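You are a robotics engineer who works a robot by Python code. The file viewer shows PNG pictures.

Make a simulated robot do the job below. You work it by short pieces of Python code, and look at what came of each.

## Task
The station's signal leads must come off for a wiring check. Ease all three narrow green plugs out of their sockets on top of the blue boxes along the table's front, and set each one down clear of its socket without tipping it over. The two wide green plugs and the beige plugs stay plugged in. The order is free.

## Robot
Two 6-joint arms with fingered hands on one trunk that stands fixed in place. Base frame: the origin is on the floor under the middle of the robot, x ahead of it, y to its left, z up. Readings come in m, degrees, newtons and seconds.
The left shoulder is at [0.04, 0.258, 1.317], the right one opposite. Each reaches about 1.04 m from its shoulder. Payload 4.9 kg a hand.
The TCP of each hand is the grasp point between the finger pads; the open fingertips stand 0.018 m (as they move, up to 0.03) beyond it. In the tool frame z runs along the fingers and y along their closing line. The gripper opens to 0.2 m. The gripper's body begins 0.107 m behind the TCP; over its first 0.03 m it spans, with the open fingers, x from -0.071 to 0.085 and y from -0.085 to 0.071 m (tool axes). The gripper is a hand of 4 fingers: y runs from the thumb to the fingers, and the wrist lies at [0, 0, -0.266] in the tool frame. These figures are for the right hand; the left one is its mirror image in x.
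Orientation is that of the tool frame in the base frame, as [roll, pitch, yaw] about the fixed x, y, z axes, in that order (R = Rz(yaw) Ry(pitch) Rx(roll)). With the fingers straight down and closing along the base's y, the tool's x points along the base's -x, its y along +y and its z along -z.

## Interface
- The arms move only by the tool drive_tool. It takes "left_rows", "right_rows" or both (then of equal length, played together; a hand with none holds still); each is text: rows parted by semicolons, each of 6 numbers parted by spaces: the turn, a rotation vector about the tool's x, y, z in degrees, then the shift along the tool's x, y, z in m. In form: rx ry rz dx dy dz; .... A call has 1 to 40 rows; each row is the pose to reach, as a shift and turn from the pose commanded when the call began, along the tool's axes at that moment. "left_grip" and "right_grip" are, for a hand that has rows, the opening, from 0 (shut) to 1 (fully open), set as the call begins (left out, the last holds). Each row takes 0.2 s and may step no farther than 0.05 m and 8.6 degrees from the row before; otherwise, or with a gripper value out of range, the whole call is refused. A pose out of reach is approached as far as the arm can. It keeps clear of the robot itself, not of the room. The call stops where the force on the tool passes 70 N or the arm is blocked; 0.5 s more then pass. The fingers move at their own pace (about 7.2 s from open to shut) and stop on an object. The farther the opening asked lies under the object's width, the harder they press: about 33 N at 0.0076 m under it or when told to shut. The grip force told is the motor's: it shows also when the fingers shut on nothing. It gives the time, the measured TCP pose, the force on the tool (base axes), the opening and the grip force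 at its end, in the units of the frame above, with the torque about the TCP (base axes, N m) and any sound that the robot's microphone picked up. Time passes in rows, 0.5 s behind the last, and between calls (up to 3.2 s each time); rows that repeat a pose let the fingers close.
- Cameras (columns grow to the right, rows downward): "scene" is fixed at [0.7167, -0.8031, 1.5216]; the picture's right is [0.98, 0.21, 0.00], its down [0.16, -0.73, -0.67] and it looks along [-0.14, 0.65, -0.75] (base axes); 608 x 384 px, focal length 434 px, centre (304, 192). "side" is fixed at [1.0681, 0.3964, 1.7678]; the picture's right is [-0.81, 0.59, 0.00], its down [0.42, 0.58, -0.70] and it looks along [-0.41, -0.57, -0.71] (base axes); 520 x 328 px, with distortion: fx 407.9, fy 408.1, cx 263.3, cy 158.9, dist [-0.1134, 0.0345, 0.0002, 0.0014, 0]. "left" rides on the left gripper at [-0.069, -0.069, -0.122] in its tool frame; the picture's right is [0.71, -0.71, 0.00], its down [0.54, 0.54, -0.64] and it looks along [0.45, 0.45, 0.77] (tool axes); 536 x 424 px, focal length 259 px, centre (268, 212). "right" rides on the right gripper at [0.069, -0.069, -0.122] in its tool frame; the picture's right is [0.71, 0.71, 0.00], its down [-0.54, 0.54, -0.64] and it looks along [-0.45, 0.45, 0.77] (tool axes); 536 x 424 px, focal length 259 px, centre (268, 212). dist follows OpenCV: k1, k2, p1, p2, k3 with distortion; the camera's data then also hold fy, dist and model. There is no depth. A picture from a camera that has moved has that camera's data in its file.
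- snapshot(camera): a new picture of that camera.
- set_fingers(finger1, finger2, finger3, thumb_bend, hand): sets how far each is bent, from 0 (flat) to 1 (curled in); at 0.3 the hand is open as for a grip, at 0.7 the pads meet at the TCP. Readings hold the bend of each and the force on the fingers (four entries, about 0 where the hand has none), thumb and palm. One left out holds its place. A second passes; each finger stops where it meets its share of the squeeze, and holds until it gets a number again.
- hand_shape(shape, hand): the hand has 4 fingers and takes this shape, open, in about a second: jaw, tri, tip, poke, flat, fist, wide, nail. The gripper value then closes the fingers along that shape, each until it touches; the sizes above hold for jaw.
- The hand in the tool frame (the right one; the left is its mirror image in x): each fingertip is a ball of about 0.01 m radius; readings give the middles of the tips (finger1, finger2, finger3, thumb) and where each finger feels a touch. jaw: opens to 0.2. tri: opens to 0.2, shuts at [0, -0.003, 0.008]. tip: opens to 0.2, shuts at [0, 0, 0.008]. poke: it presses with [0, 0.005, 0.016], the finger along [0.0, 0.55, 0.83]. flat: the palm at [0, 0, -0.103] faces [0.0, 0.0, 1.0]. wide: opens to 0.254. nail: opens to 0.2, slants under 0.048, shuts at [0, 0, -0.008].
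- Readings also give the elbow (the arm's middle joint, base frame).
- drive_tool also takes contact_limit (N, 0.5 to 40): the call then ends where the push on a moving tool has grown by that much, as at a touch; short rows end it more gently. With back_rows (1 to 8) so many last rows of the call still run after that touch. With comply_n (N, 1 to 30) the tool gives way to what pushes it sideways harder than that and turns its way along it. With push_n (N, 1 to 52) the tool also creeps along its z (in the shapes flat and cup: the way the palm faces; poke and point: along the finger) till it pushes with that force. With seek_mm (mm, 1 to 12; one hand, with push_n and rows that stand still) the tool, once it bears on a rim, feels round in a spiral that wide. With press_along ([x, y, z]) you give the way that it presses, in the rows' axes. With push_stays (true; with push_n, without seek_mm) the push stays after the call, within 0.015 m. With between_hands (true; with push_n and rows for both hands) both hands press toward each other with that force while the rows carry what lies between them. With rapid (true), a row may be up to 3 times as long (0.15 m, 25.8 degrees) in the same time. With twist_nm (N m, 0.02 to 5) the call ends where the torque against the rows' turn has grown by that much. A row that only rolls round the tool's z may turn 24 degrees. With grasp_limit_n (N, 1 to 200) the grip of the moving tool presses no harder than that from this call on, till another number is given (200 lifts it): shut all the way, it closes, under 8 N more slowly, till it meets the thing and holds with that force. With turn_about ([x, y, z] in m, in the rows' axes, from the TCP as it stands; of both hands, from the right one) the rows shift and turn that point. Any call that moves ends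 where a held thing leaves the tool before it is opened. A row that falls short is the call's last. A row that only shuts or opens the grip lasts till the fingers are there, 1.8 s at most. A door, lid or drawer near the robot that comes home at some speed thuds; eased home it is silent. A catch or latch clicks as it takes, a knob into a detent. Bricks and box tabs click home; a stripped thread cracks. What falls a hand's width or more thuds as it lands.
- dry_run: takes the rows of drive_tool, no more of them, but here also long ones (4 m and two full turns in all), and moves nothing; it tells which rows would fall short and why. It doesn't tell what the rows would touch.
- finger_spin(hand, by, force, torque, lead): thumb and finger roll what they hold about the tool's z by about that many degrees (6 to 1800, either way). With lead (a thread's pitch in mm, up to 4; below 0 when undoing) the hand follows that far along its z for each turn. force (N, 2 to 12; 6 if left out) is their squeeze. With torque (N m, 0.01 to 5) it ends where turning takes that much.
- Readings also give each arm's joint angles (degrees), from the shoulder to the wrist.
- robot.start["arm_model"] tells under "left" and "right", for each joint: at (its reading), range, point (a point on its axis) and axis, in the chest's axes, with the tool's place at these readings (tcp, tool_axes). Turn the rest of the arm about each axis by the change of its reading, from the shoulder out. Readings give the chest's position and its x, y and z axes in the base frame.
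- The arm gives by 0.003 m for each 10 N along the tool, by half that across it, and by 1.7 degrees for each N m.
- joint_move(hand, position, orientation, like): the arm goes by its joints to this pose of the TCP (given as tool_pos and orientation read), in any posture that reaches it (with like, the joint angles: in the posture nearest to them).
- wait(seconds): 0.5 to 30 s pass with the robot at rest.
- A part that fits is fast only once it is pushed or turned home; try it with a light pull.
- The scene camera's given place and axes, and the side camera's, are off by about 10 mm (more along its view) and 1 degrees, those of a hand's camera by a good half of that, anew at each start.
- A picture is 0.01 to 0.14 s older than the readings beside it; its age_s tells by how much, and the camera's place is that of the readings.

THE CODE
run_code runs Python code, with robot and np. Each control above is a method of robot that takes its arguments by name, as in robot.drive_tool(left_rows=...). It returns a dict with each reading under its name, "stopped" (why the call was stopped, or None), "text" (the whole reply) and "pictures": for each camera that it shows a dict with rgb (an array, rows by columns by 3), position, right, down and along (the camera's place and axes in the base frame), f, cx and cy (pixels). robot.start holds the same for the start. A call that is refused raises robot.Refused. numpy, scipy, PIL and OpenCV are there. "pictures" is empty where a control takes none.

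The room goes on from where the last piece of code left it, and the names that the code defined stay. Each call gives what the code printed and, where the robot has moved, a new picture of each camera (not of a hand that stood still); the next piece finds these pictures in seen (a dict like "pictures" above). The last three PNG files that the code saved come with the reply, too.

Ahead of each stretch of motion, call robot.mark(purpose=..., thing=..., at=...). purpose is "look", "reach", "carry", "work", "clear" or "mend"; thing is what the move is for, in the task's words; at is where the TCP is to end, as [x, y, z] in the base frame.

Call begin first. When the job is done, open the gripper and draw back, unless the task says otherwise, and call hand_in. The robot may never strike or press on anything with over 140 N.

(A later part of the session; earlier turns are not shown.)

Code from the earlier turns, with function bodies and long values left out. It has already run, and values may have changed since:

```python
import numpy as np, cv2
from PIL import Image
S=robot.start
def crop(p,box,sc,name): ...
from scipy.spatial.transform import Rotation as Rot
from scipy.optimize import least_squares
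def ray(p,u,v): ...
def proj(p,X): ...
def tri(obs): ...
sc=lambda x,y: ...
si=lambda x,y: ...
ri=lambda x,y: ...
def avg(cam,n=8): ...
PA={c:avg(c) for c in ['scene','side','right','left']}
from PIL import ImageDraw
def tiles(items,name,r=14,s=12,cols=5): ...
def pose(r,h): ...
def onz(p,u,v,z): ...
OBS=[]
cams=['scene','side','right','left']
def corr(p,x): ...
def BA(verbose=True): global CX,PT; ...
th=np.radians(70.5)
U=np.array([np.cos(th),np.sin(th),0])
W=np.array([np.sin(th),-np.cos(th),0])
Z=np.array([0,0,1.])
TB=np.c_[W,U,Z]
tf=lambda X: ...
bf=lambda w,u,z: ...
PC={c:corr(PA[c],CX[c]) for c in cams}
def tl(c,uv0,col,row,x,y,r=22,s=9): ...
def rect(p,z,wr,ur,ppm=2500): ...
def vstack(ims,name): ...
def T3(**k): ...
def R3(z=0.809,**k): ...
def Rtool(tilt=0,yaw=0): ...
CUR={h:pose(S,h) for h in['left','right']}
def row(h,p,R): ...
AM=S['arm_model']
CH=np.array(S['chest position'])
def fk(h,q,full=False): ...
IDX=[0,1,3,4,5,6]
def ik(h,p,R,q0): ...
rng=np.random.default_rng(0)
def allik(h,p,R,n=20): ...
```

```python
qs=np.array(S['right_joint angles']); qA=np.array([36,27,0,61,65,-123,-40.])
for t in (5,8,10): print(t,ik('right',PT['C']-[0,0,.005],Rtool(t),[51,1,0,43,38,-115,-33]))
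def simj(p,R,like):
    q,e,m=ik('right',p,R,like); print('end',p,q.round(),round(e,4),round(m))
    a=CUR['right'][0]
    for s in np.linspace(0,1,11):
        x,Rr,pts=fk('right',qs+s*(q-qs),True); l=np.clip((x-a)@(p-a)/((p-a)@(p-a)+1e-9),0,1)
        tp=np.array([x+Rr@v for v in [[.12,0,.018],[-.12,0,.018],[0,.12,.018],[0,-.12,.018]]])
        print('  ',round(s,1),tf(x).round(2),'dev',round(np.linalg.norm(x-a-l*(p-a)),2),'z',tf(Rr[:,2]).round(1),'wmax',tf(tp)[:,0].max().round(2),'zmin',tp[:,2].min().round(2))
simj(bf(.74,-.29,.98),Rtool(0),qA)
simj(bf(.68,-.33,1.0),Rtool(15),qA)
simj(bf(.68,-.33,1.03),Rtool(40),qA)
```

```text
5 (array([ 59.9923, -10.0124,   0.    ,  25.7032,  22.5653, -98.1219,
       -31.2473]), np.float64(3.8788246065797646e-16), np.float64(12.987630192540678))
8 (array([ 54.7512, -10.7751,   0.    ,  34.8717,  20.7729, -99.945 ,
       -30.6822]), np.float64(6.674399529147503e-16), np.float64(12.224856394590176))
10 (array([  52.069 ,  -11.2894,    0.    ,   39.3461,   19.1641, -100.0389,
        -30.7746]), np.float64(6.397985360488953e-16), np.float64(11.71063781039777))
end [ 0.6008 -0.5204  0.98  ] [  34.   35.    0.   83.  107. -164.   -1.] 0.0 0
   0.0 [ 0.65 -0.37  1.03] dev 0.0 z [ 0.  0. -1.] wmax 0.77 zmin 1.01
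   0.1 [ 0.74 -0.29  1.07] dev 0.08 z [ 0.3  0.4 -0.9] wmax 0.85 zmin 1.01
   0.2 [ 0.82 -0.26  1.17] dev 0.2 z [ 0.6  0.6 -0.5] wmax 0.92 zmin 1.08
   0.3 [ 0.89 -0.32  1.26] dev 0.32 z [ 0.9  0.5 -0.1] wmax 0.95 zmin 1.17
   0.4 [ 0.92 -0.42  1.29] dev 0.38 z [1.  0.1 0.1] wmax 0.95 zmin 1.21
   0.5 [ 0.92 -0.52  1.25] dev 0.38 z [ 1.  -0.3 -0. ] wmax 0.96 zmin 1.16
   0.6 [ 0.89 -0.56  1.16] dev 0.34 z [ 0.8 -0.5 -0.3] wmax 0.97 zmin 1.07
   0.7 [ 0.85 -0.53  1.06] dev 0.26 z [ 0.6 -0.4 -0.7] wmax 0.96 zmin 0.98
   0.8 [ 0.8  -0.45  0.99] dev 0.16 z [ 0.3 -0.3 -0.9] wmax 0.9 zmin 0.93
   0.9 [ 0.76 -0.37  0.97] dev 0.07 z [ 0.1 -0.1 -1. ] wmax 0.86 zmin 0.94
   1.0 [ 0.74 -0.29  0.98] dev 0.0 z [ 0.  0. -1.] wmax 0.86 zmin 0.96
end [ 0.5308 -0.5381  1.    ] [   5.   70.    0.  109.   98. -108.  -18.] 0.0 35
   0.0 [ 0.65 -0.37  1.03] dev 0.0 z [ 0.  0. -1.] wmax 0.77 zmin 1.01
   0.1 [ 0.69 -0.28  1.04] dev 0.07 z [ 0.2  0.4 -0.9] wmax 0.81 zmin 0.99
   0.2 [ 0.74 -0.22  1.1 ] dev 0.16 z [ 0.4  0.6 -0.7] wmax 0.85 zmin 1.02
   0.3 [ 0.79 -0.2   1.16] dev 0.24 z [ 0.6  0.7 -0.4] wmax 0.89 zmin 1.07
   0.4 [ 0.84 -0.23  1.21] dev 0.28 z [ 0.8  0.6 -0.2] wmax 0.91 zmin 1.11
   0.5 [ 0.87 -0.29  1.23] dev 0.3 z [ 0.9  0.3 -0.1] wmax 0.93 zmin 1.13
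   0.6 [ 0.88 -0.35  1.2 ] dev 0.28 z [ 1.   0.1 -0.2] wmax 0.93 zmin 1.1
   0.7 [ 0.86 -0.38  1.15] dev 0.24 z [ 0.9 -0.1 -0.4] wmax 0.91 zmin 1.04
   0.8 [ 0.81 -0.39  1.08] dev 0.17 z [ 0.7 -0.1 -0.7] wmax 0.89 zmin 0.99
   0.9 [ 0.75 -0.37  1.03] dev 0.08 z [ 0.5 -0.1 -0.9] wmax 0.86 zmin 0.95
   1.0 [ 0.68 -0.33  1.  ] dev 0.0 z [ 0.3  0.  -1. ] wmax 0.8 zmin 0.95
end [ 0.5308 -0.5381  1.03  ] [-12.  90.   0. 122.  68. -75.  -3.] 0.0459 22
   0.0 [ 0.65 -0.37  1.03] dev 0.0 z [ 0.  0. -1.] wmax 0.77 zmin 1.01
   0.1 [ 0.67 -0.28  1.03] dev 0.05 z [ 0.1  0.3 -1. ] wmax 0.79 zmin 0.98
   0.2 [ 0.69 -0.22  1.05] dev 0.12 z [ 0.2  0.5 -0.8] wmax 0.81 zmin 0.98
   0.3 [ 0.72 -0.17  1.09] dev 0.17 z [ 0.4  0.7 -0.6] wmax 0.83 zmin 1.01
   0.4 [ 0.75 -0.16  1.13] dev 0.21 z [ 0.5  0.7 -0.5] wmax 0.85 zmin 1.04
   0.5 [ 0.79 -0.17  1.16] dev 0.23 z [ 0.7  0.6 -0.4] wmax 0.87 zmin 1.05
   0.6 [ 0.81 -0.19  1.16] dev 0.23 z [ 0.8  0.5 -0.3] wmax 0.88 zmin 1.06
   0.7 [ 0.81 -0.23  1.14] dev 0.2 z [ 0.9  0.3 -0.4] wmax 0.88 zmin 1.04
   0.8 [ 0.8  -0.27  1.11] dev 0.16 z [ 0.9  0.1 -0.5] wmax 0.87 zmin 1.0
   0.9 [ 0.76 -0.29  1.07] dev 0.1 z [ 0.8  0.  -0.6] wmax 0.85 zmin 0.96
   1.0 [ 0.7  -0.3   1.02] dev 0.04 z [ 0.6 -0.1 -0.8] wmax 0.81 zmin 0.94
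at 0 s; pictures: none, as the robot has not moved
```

```python
for w,u,z in [(.70,-.30,1.0),(.72,-.29,1.0),(.74,-.29,.97),(.785,-.28,.90),(.785,-.28,.835),(.755,-.32,.835),(.755,-.32,.90),(.75,-.25,.96),(.75,-.1,.96),(.79,0,.9),(.785,.134,.88),(.785,.134,.835),(.785,.17,.83)]:
    s=''
    for t in (0,5,10,15):
        q,e,m=ik('right',bf(w,u,z),Rtool(t),qA); s+=f' | t{t} {q[IDX].round().astype(int).tolist()} {m:.0f}'+(' X' if e>1e-3 else '')
    print((w,u,z),s)
```

```text
(0.7, -0.3, 1.0)  | t0 [28, 41, 92, 132, -180, 21] -16 | t5 [24, 45, 97, 110, -153, -1] 11 | t10 [20, 49, 102, 101, -139, -9] 25 | t15 [15, 53, 106, 95, -127, -14] 37
(0.72, -0.29, 1.0)  | t0 [32, 38, 88, 127, -180, 18] -16 X | t5 [29, 40, 93, 107, -157, -1] 7 | t10 [24, 43, 98, 98, -144, -9] 20 | t15 [20, 47, 103, 92, -133, -14] 31
(0.74, -0.29, 0.97)  | t0 [34, 35, 82, 103, -160, -5] 4 | t5 [29, 37, 88, 95, -148, -12] 16 | t10 [25, 40, 93, 89, -138, -17] 26 | t15 [21, 43, 98, 84, -129, -21] 35
(0.785, -0.28, 0.9)  | t0 [38, 29, 67, 75, -136, -31] 28 | t5 [33, 30, 73, 73, -131, -32] 33 | t10 [29, 32, 79, 70, -124, -34] 40 | t15 [25, 33, 84, 67, -117, -35] 47
(0.785, -0.28, 0.835)  | t0 [36, 27, 61, 65, -123, -40] 41 | t5 [31, 28, 68, 64, -119, -41] 45 | t10 [26, 29, 74, 62, -113, -42] 51 | t15 [22, 31, 79, 60, -107, -42] 54
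(0.755, -0.32, 0.835)  | t0 [29, 33, 69, 73, -125, -38] 39 | t5 [24, 35, 75, 71, -119, -39] 45 | t10 [19, 36, 80, 69, -112, -40] 52 | t15 [15, 38, 85, 66, -105, -41] 59
(0.755, -0.32, 0.9)  | t0 [31, 35, 74, 83, -138, -28] 26 | t5 [26, 37, 80, 81, -130, -30] 34 | t10 [22, 40, 85, 78, -122, -32] 42 | t15 [17, 42, 90, 75, -114, -34] 50
(0.75, -0.25, 0.96)  | t0 [36, 29, 80, 97, -160, -5] 4 | t5 [32, 30, 86, 89, -150, -12] 14 | t10 [28, 32, 91, 84, -141, -17] 23 | t15 [24, 34, 96, 78, -133, -20] 31
(0.75, -0.1, 0.96)  | t0 [42, 10, 77, 85, -166, 3] -2 | t5 [38, 10, 82, 75, -157, -5] 7 | t10 [35, 10, 88, 67, -149, -12] 15 | t15 [32, 9, 92, 60, -142, -17] 22
(0.79, 0, 0.9)  | t0 [51, 0, 52, 47, -130, -24] 23 | t5 [46, 0, 60, 44, -128, -25] 23 | t10 [42, -1, 67, 39, -124, -28] 22 | t15 [38, -2, 73, 34, -120, -30] 21
(0.785, 0.134, 0.88)  | t0 [71, -9, 12, 28, -100, -31] 10 | t5 [58, -10, 36, 27, -109, -27] 13 | t10 [52, -12, 46, 23, -109, -28] 11 | t15 [47, -13, 54, 18, -106, -29] 10
(0.785, 0.134, 0.835)  | t0 [69, -9, 10, 24, -93, -34] 8 X | t5 [60, -10, 26, 23, -98, -31] 13 | t10 [52, -11, 40, 19, -100, -31] 12 | t15 [46, -13, 48, 14, -98, -32] 10
(0.785, 0.17, 0.83)  | t0 [68, -11, 10, 22, -90, -33] 8 X | t5 [68, -12, 10, 18, -87, -32] 8 X | t10 [59, -13, 25, 15, -91, -31] 10 | t15 [51, -15, 38, 11, -92, -31] 8
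at 0 s; pictures: none, as the robot has not moved
```

```python
def eul(R): return Rot.from_matrix(R).as_euler('xyz',degrees=True).round(2).tolist()
p=bf(.70,-.30,1.0); R=Rtool(10)
robot.mark(purpose='reach',thing='narrow green plug on the right blue box',at=p.round(4).tolist())
try:
    r=robot.joint_move(hand='right',position=p.round(4).tolist(),orientation=eul(R),like=[20,49,0,102,101,-139,-9]); print(r['text']); CUR['right']=(p,R)
except robot.Refused as e: print('refused',e)
```

```text
clock: 8.2
left_tool_pos: [0.7213, 0.0456, 1.0592]
left_orientation: [180.0, 0.1, 158.0]
left_ft_force: [0.7, 0.7, -0.7]
left_ft_torque: [-0.01, -0.03, 0.01]
left_grip_width: 0.1998
left_gripper_force: 0.1
left_shape: jaw
left_bend: [0.3, 0.3, 0.3, 0.3]
left_finger forces: [0.0, 0.0, 0.0, 0.0, 0.0, 0.0]
left_fingertips: [[-0.1105, 0.0003, 0.008], [0.0003, 0.11, 0.0079], [0.1095, 0.0001, 0.0081], [0.0001, -0.1106, 0.0081]]
left_joint angles: [60.2, -20.0, 0.0, 55.9, 59.7, -160.2, 151.2]
left_elbow: [0.3615, 0.1305, 1.1685]
right_tool_pos: [0.5602, -0.5171, 1.0005]
right_orientation: [-179.8, 10.2, 160.5]
right_ft_force: [0.1, -0.9, 1.0]
right_ft_torque: [0.03, 0.04, 0.01]
right_grip_width: 0.1999
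right_gripper_force: 0.0
right_shape: jaw
right_bend: [0.3, 0.3, 0.3, 0.3]
right_finger forces: [0.0, 0.0, 0.0, 0.0, 0.0, 0.0]
right_fingertips: [[0.1086, 0.0002, 0.0082], [-0.0008, 0.1088, 0.0075], [-0.1086, 0.0, 0.0075], [-0.0002, -0.1097, 0.0077]]
right_joint angles: [19.8, 48.6, 0.0, 101.9, 100.6, -139.2, -9.2]
right_elbow: [0.1507, -0.5366, 1.0928]
chest position: [0.0003, 0.0, 1.3167]
chest axes: [[1.0, 0.0, 0.0], [0.0, 1.0, 0.0], [0.0, 0.0, 1.0]]
at 8 s; pictures: scene, right, side
```

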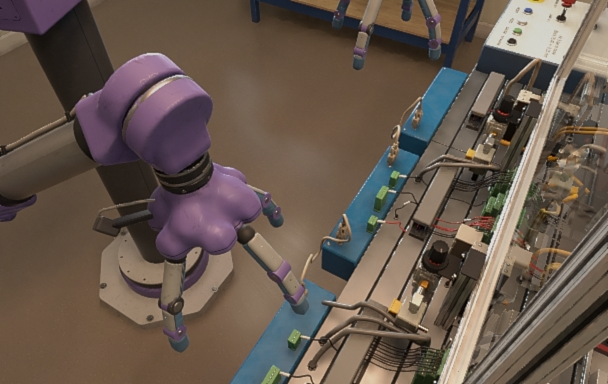

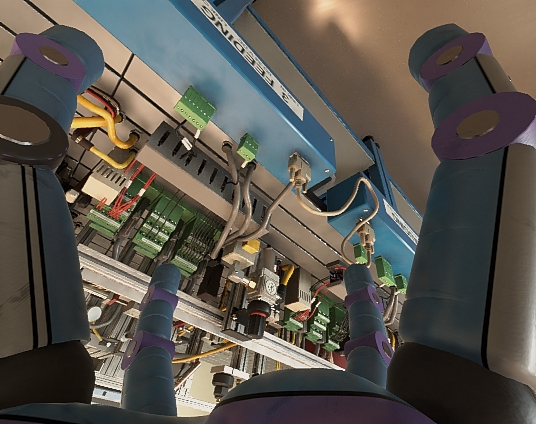

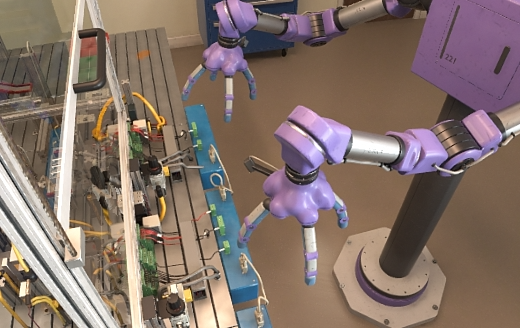

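```python
R1=avg('right',4)
def brief(r):
    p,R=pose(r,'right')
    print('t',r['clock'],'stop',r['stopped'],'tcp',tf(p),r['right_orientation'],'F(w,u,z)',tf(r['right_ft_force']).round(1),'T',tf(r['right_ft_torque']).round(2),'grip',r['right_grip_width'],r['right_gripper_force'])
    print('  bend',r['right_bend'],'ff',r['right_finger forces'],'tips',r['right_fingertips'])
    for l in r['text'].split('\n'):
        if l.split(':')[0] not in S: print('  >',l)
r=robot.hand_shape(shape='tip',hand='right'); brief(r)
q=corr(R1,CX['right'])
tiles([(k,R1,*proj(q,PT[k])) for k in ['A','W1','B','W2','C','s1b','s2a']],'a.png',r=22,s=9,cols=4)
```

```text
t 9.1 stop None tcp [ 0.7007 -0.3004  1.0006] [-179.9, 10.2, 160.5] F(w,u,z) [-0.9  0.8 -0.1] T [-0.02 -0.01 -0.03] grip 0.1999 0.1
  bend [0.0, 0.3, 0.0, 0.3] ff [0.0, 0.0, 0.0, 0.0, 0.0, 0.0] tips [[0.1433, 0.0004, -0.0109], [-0.0008, 0.1088, 0.0075], [-0.1439, -0.0004, -0.011], [-0.0002, -0.1097, 0.0077]]
at 9 s; pictures: scene, side, a.png
```

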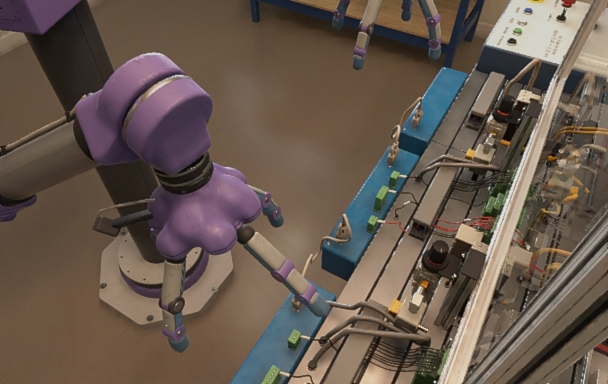

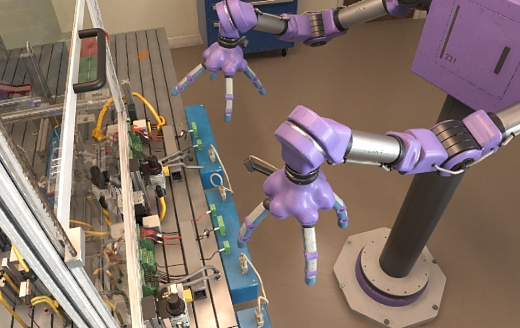

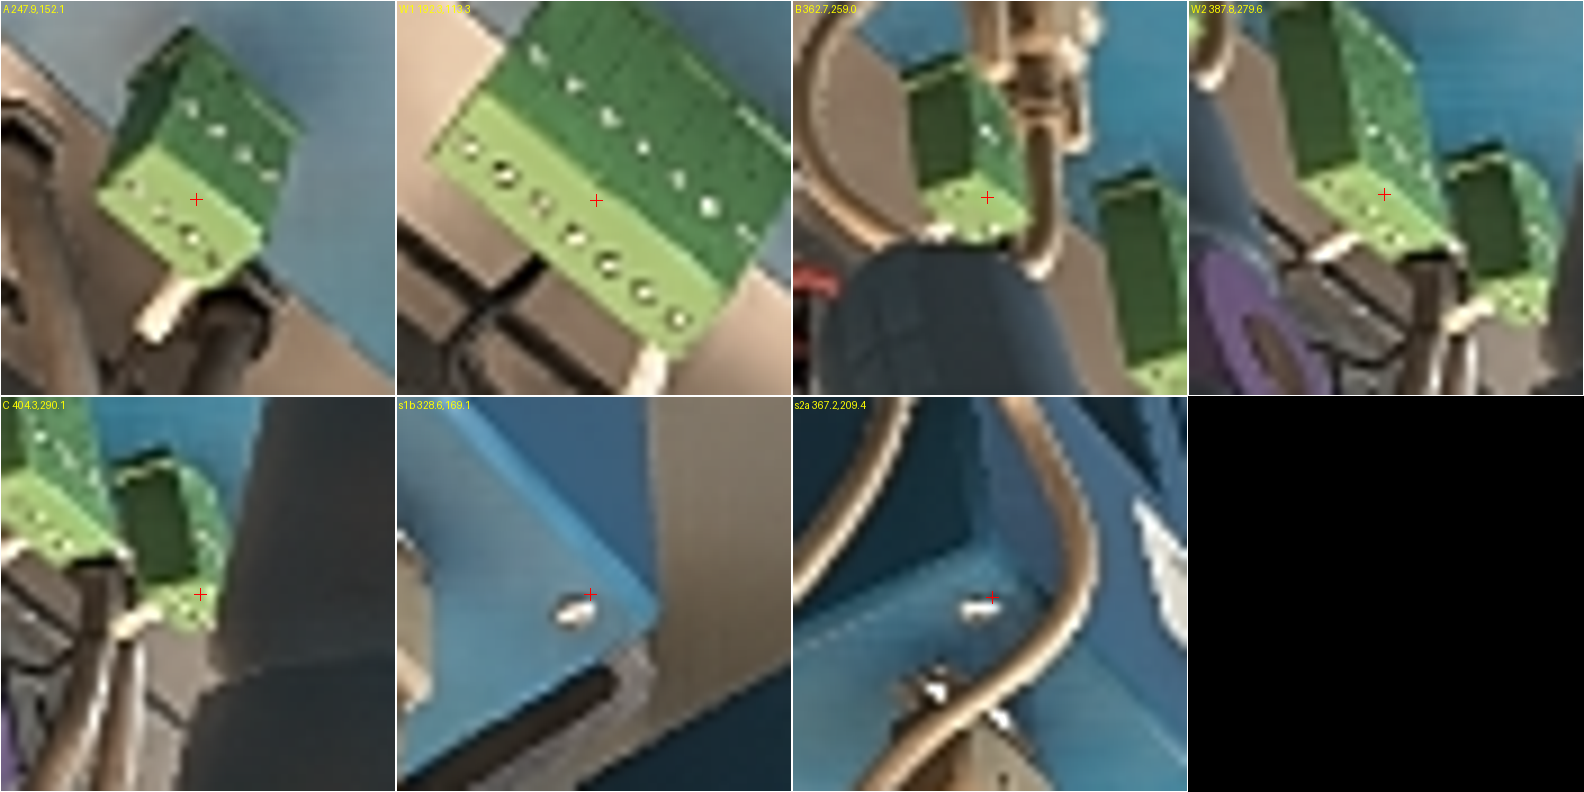

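```python
from scipy.spatial.transform import Slerp
from scipy.interpolate import PchipInterpolator
def path(h,wps,n,ease=True):
    ps=np.array([CUR[h][0]]+[w[0] for w in wps]); Rs=Rot.from_matrix([CUR[h][1]]+[w[1] for w in wps])
    d=np.r_[0,np.cumsum(np.linalg.norm(np.diff(ps,axis=0),axis=1)+1e-6)]; d/=d[-1]
    s=np.arange(1,n+1)/n
    if ease: s=np.clip(s*s*(3-2*s),0,1)
    return list(zip(PchipInterpolator(d,ps)(s),Slerp(d,Rs)(s).as_matrix()))
def play(ps,left=None,**k):
    global r
    a={'right_rows':'; '.join(row('right',*x) for x in ps)}
    if left: a['left_rows']='; '.join(row('left',*x) for x in left)
    r=robot.drive_tool(**a,**k)
    CUR['right']=ps[-1] if not r['stopped'] else pose(r,'right')
    if left: CUR['left']=left[-1]
    brief(r); return r
def go(wps,n,ease=True,**k): return play(path('right',wps,n,ease),**k)
RA=Rtool(8)
p=bf(.785,-.281,.895)
robot.mark(purpose='reach',thing='narrow green plug on the right blue box',at=bf(.7855,-.280,.836).round(4).tolist())
go([(bf(.765,-.286,.95),RA),(p,RA)],30,right_grip=0.036/0.2)
R2=avg('right',4); crop(R2,(0,0,536,424),3,'a.png')
S2=avg('scene',4); crop(S2,(150,130,450,384),5,'b.png')
D2=avg('side',4); crop(D2,(120,20,300,200),7,'c.png')
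```

```text
t 18.2 stop None tcp [ 0.7858 -0.2814  0.8955] [-179.8, 7.9, 160.7] F(w,u,z) [0.4 0.4 0.4] T [ 0.01 -0.02  0.03] grip 0.0345 0.0
  bend [0.0, 0.63, 0.0, 0.63] ff [0.0, 0.0, 0.0, 0.0, 0.0, 0.1] tips [[0.1447, 0.0008, -0.0133], [-0.0002, 0.0271, 0.0077], [-0.1451, 0.0004, -0.0126], [-0.0002, -0.0265, 0.0083]]
  > right joints allow a turn about the tool's z of: [200.0, -130.0]
at 18 s; pictures: scene, right, side, a.png, b.png, c.png
```

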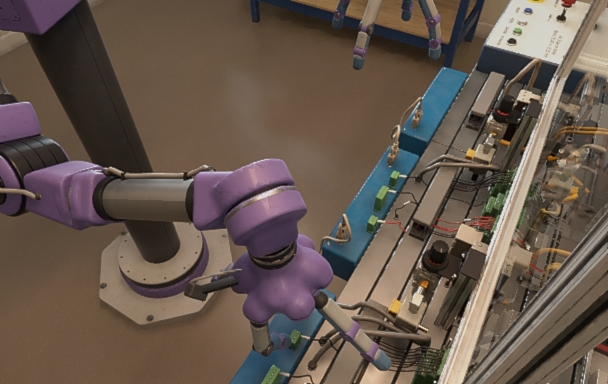

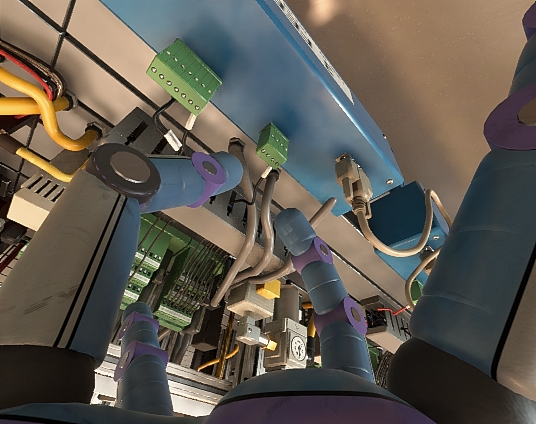

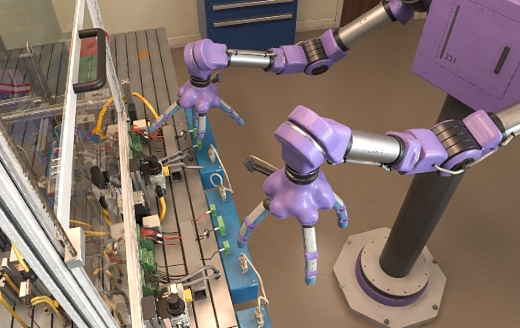

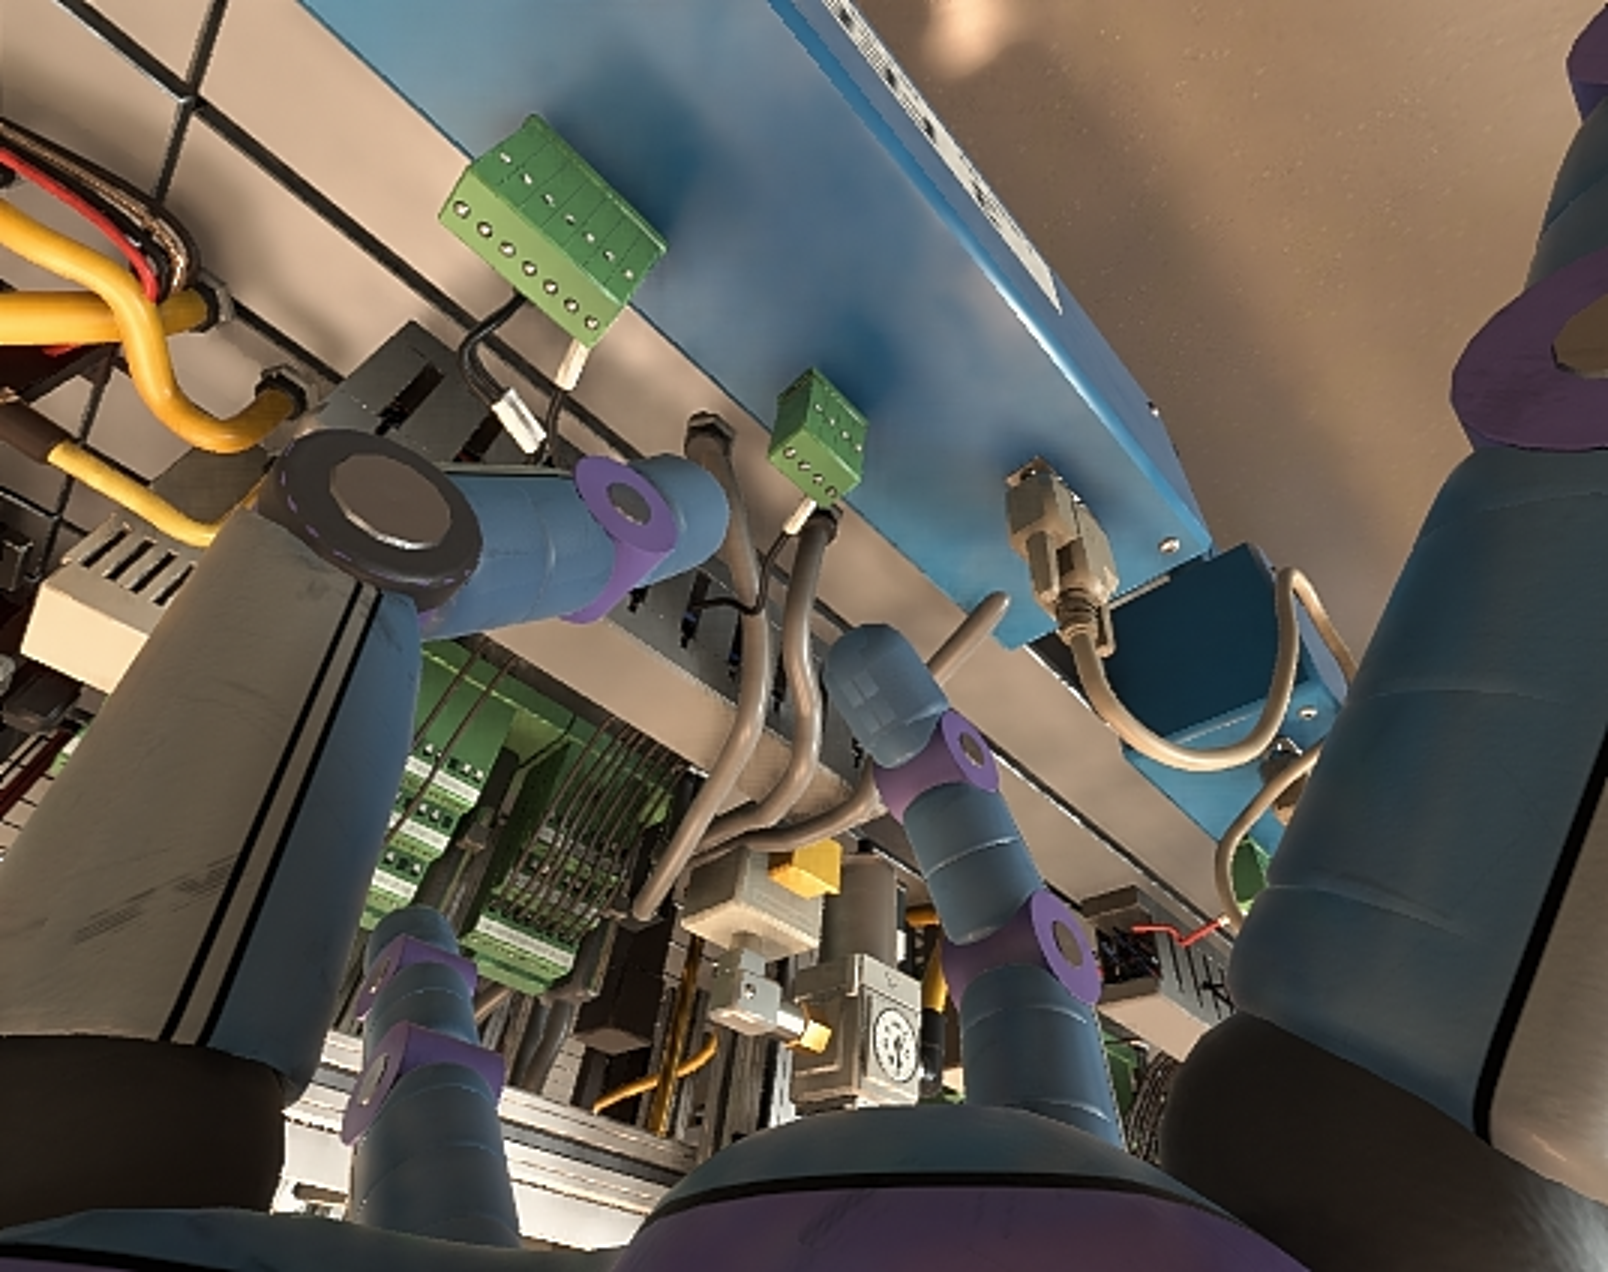

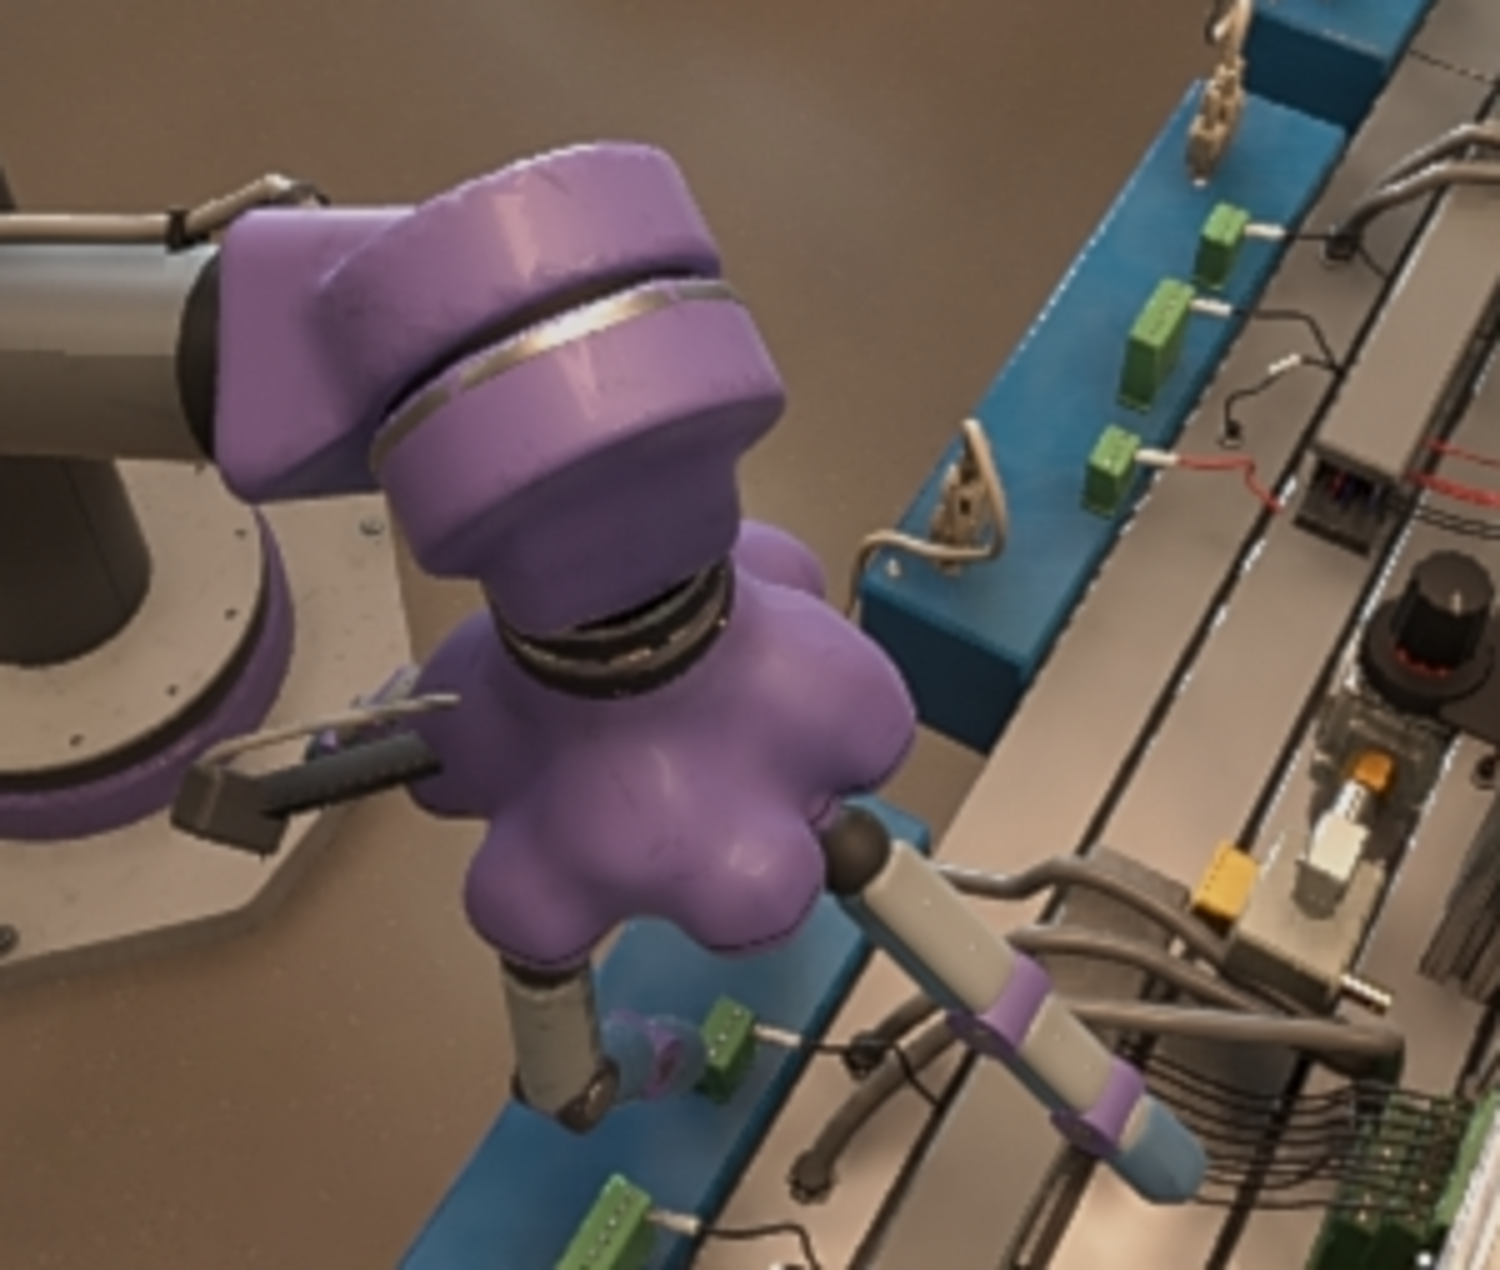

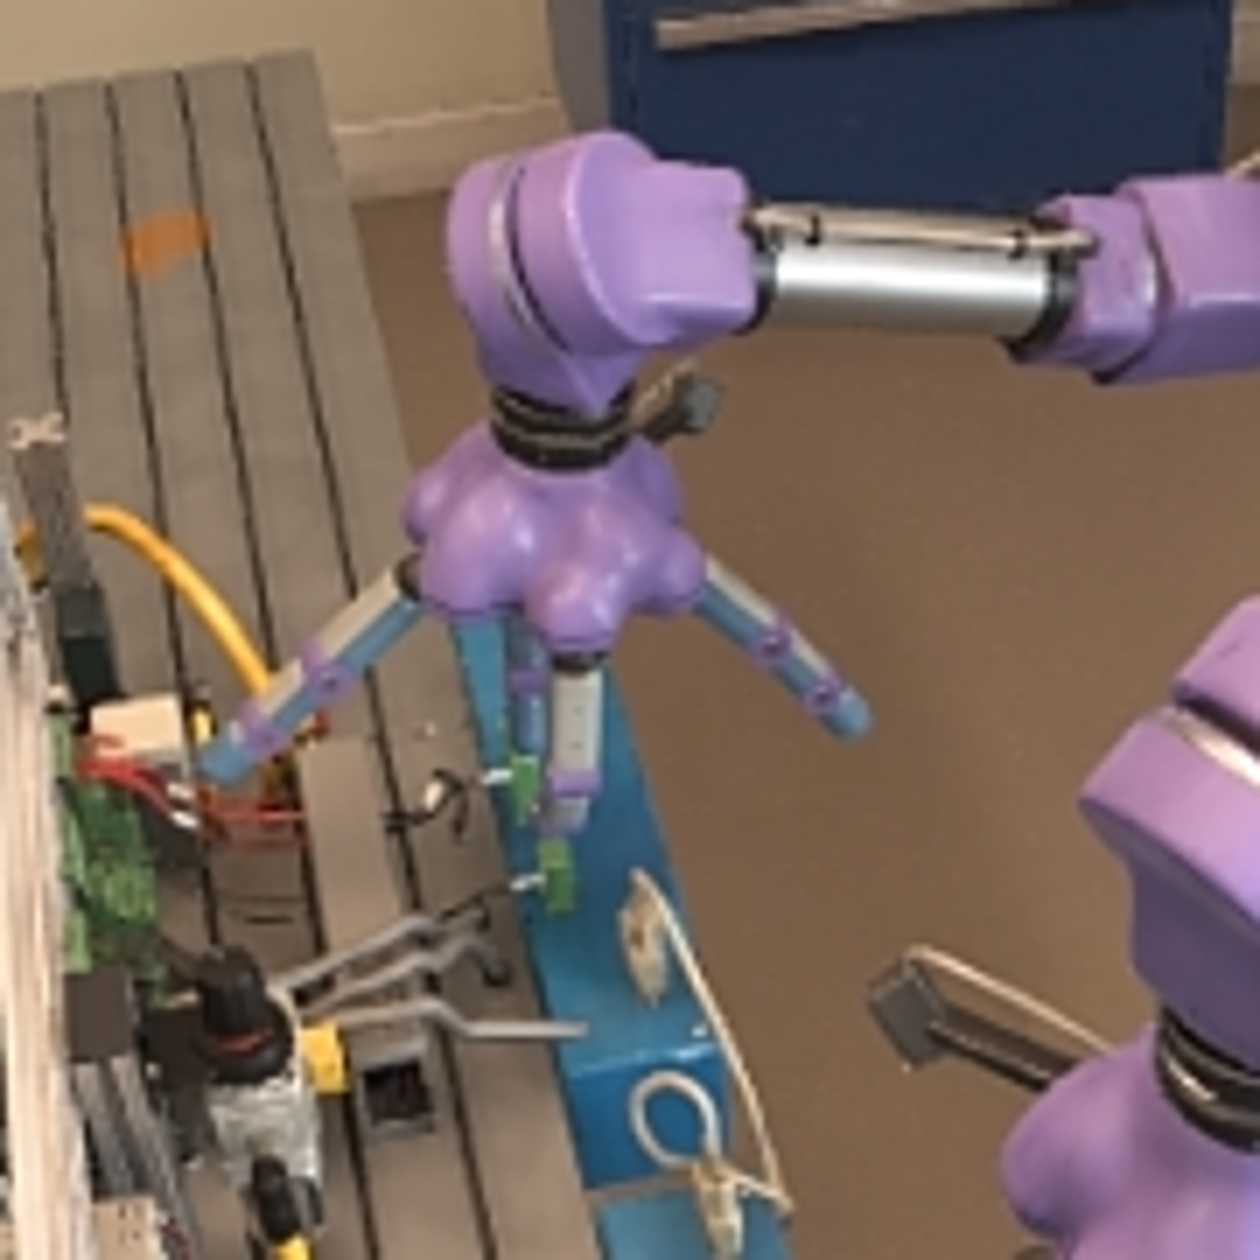

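```python
def add(p,d,s=1.0,c='right'):
    for k,uv in d.items(): OBS.append((k,c,p,np.array(uv,float),s))
add(R1,{'A':(246.1,153.9),'W1':(190.4,116.2),'B':(361.2,260.4),'W2':(386.4,281.1),'C':(402.7,291.2),'s1b':(326.9,171.0),'s2a':(365.8,210.5)})
add(R2,{'A':(815.5/3,468/3),'W1':(534/3,258/3),'s1b':(1168/3,545/3),'s2a':(1308/3,713/3)})
p2,Rr2=pose(r,'right'); ft=np.array(r['right_fingertips'])
BA()
for k in ['A','B','C','W1','W2','s1b']: print(k,tf(PT[k]))
q=corr(R2,CX['right'])
def ontoolx(q,u,v,x,p,R):
    o,d=ray(q,u,v); o=R.T@(o-p); d=R.T@d; return o+d*(x-o[0])/d[0]
for n,uv,x in [('thumb mid',(388,497),.013),('thumb dist',(628,500),.011),('f2 mid',(1067,945),.013),('f2 dist',(970,747),.011)]:
    print(n,ontoolx(q,uv[0]/3,uv[1]/3,x,p2,Rr2))
tiles([(k,R2,*proj(q,PT[k])) for k in ['A','W1']]+[('tip',R2,*proj(q,p2+Rr2@ft[i])) for i in (1,3)],'a.png',r=40,s=9,cols=2)
PC={c:corr(PA[c],CX[c]) for c in cams}
def curve(ref,others,zr=(.80,.93)):
    out=[]
    for uv in ref[1]:
        best=None
        for z in np.arange(*zr,.001):
            X=onz(ref[0],*uv,z); e=0
            for p,pl in others:
                pl=np.array(pl); x=proj(p,X); a=pl[:-1]; b=pl[1:]-a
                t=np.clip(((x-a)*b).sum(1)/(b*b).sum(1),0,1); e+=np.min(((a+t[:,None]*b-x)**2).sum(1))
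            if best is None or e<best[0]: best=(e,X)
        out.append(best[1]); print('  ',tf(best[1]).round(3),round(best[0]**.5,1))
    return np.array(out)
f3=lambda l:[(x/3,y/3) for x,y in l]
cab1=curve((q,f3([(1075,620),(1090,680),(1135,740),(1200,760),(1265,725),(1287,650)])),
 [(PC['scene'],[sc(*a)[1:] for a in [(352,790),(362,735),(385,670),(407,625),(410,655),(450,600)]]),
  (PC['side'],[si(*a)[1:] for a in [(428,370),(425,330),(445,355),(500,470),(535,550),(555,622)]]),
  (PC['right'],[ri(*a)[1:] for a in [(720,540),(728,600),(770,640),(830,655),(890,635),(935,570),(955,490)]])])
```

```text
cost 23.5986631546226 164
scene [ 0.0014 -0.0052 -0.0029] [-0.9732  0.766   1.1465]
side [-0.0025 -0.0021 -0.0051] [ 0.1446  0.7747 -0.6342]
right [ 0.0049  0.0005 -0.0005] [ 0.2025 -0.5178  0.0179]
left [-0.0056 -0.0001  0.0026] [-0.6476 -0.1354 -0.0015]
A [ 0.6465 -0.5268  0.8402] [0.0013 0.001  0.0016] [[-0.1, 0.1], [-0.0, 0.0], [-0.3, 0.1], [0.9, -1.3], [0.2, 0.8]]
B [ 0.7507 -0.2667  0.841 ] [0.0013 0.0014 0.0017] [[0.1, -0.1], [-0.2, -0.2], [0.6, -0.7]]
C [ 0.7864 -0.1373  0.8423] [0.0013 0.0014 0.0016] [[-0.3, 0.0], [-0.2, 0.2], [-0.2, 0.5], [1.2, -0.9]]
W1 [ 0.6235 -0.6006  0.8498] [0.0018 0.0012 0.0022] [[0.1, -0.3], [-0.4, -0.1], [0.8, -2.6], [0.2, 1.1]]
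W2 [ 0.7632 -0.2021  0.853 ] [0.0013 0.0014 0.0017] [[0.1, -0.1], [-0.2, -0.1], [0.8, -0.9]]
b1 [ 0.0401 -0.2426  0.0474] [0.0038 0.0019 0.0062] [[-0.0, 0.1], [-0.1, 0.0]]
b2 [ 0.2294 -0.0892  0.0473] [0.0023 0.0019 0.0062] [[0.1, 0.0], [0.0, -0.1], [0.0, 0.0]]
b3 [0.192  0.1543 0.0474] [0.0024 0.0021 0.0062] [[0.1, -0.0], [0.1, 0.1], [-0.1, -0.0]]
b4 [-0.0351  0.2429  0.0473] [0.0036 0.0021 0.0062] [[0.0, 0.0], [-0.0, 0.1]]
s1a [ 0.525  -0.7277  0.8098] [0.0019 0.0016 0.0016] [[0.3, 0.2], [-0.1, 0.0]]
s1b [ 0.6375 -0.4134  0.8095] [0.0015 0.0013 0.0016] [[0.1, -0.3], [-0.3, 0.6], [0.7, -1.4], [0.4, 0.2]]
s2a [ 0.6717 -0.3178  0.8099] [0.0013 0.0014 0.0016] [[0.1, 0.1], [0.0, 0.2], [0.7, -0.9], [-0.2, -0.1]]
s2b [ 0.7778 -0.0192  0.8098] [0.0013 0.0013 0.0016] [[0.3, 0.0], [-0.0, -0.1]]
s3a [0.8043 0.0548 0.8099] [0.0013 0.0015 0.0016] [[0.1, 0.3], [0.0, 0.1]]
s3b [0.9077 0.3425 0.8098] [0.0019 0.0031 0.0017] [[-0.1, 0.2], [-0.1, 0.1]]
A [ 0.7853 -0.2808  0.8402]
B [ 0.7967 -0.0008  0.841 ]
C [0.7871 0.133  0.8423]
W1 [ 0.7883 -0.358   0.8498]
W2 [0.7869 0.0643 0.853 ]
s1b [ 0.739  -0.1769  0.8095]
thumb mid [ 0.013  -0.0693 -0.0514]
thumb dist [ 0.011  -0.0438 -0.0184]
f2 mid [ 0.013   0.059  -0.0522]
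f2 dist [ 0.011   0.0432 -0.0138]
   [ 0.757 -0.213  0.86 ] 2.1
   [ 0.757 -0.211  0.879] 0.4
   [ 0.755 -0.198  0.89 ] 0.5
   [ 0.749 -0.177  0.886] 0.5
   [ 0.739 -0.147  0.861] 0.6
   [ 0.728 -0.131  0.826] 0.3
at 18 s; pictures: a.png
```

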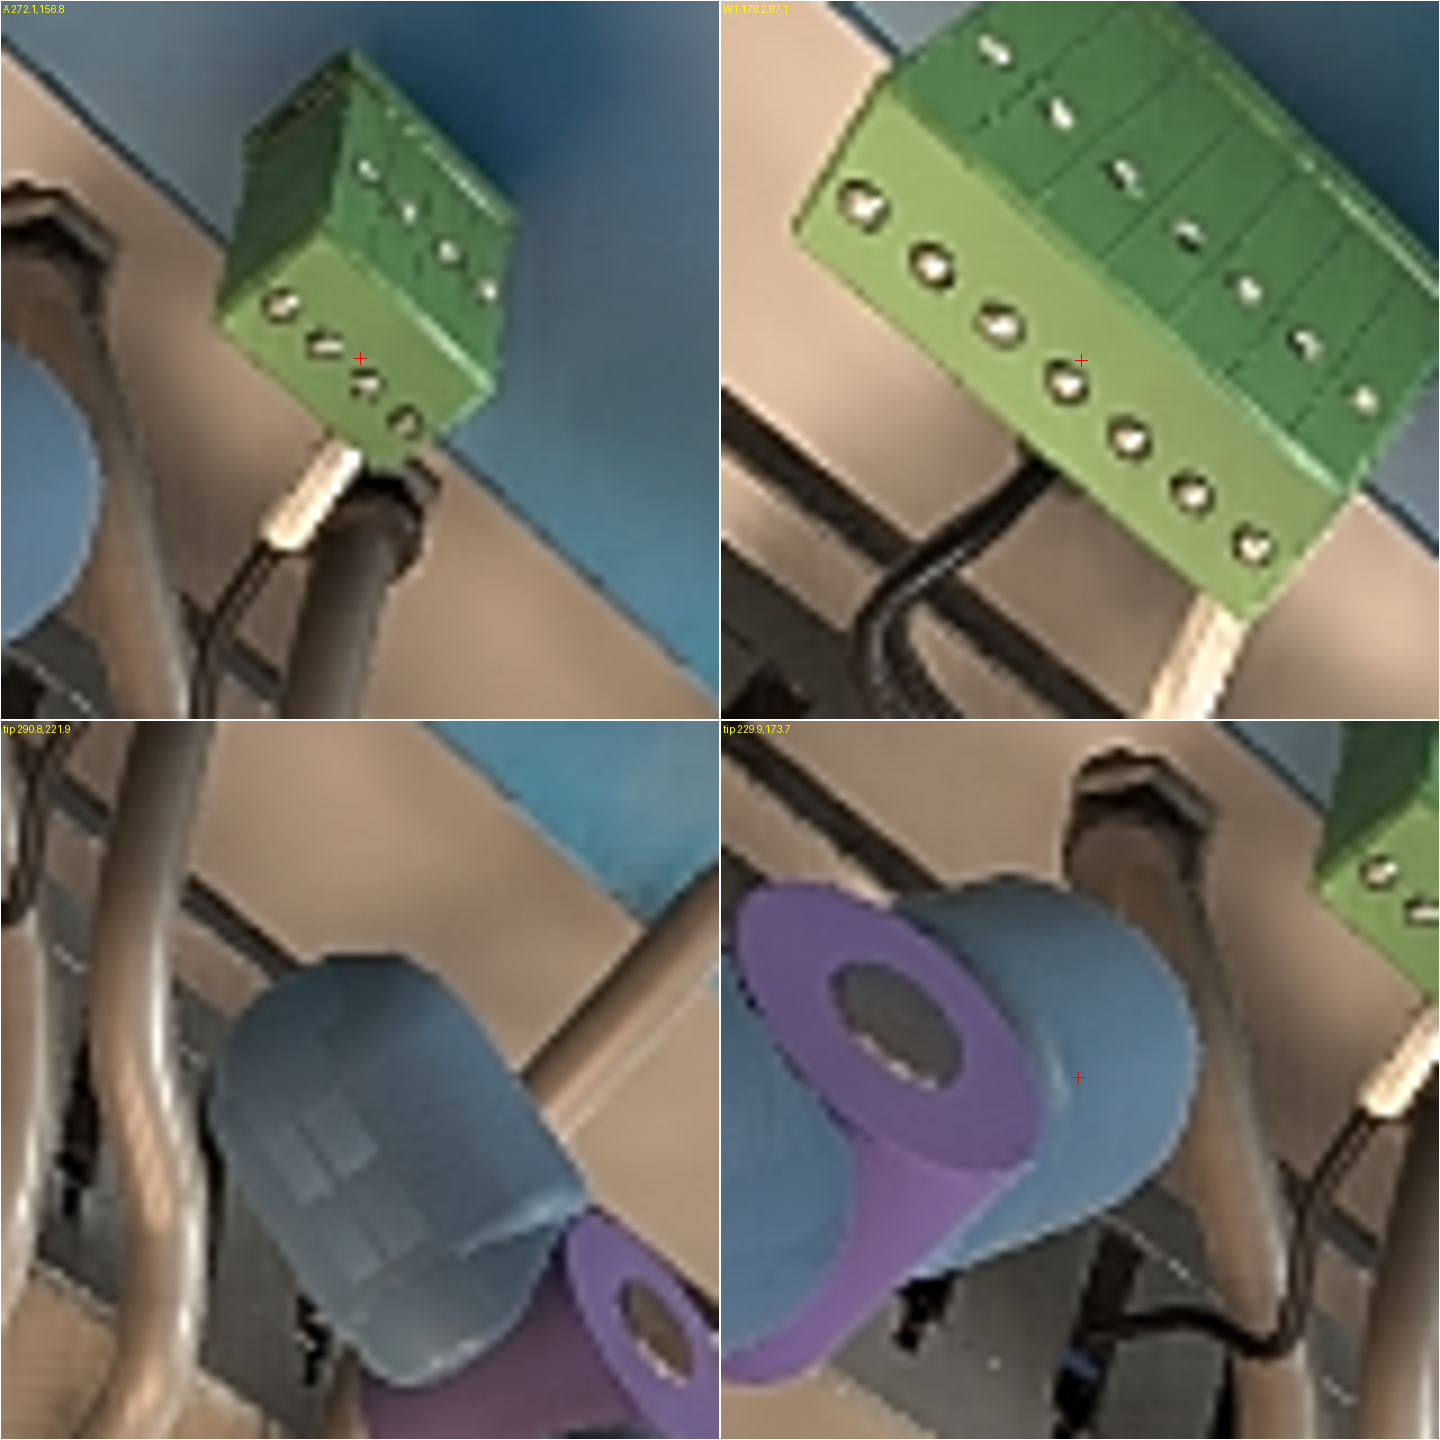

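```python
print(tf(onz(q,271.9,155.8,.8402)))
pA=bf(.7836,-.2802,.8385)
go([(pA,RA)],12,right_grip=0.032/0.2,contact_limit=5)
R3_=avg('right',4); crop(R3_,(130,70,400,310),5,'a.png')
q=corr(R3_,CX['right']); print(proj(q,PT['A']))
```

```text
[ 0.7848 -0.2815  0.8402]
t 21.3 stop None tcp [ 0.7831 -0.2798  0.8387] [-179.8, 7.9, 160.7] F(w,u,z) [-0.2 -0.2  0.9] T [ 0.02  0.03 -0.01] grip 0.0317 0.1
  bend [0.0, 0.64, 0.0, 0.63] ff [0.1, 0.0, 0.0, 0.0, 0.0, 0.1] tips [[0.1437, -0.0005, -0.0107], [-0.0001, 0.0248, 0.0079], [-0.1455, -0.0009, -0.0136], [0.0003, -0.0256, 0.0079]]
  > right joints allow a turn about the tool's z of: [210.0, -130.0]
[259.3453 208.9761]
at 21 s; pictures: scene, right, side, a.png
```

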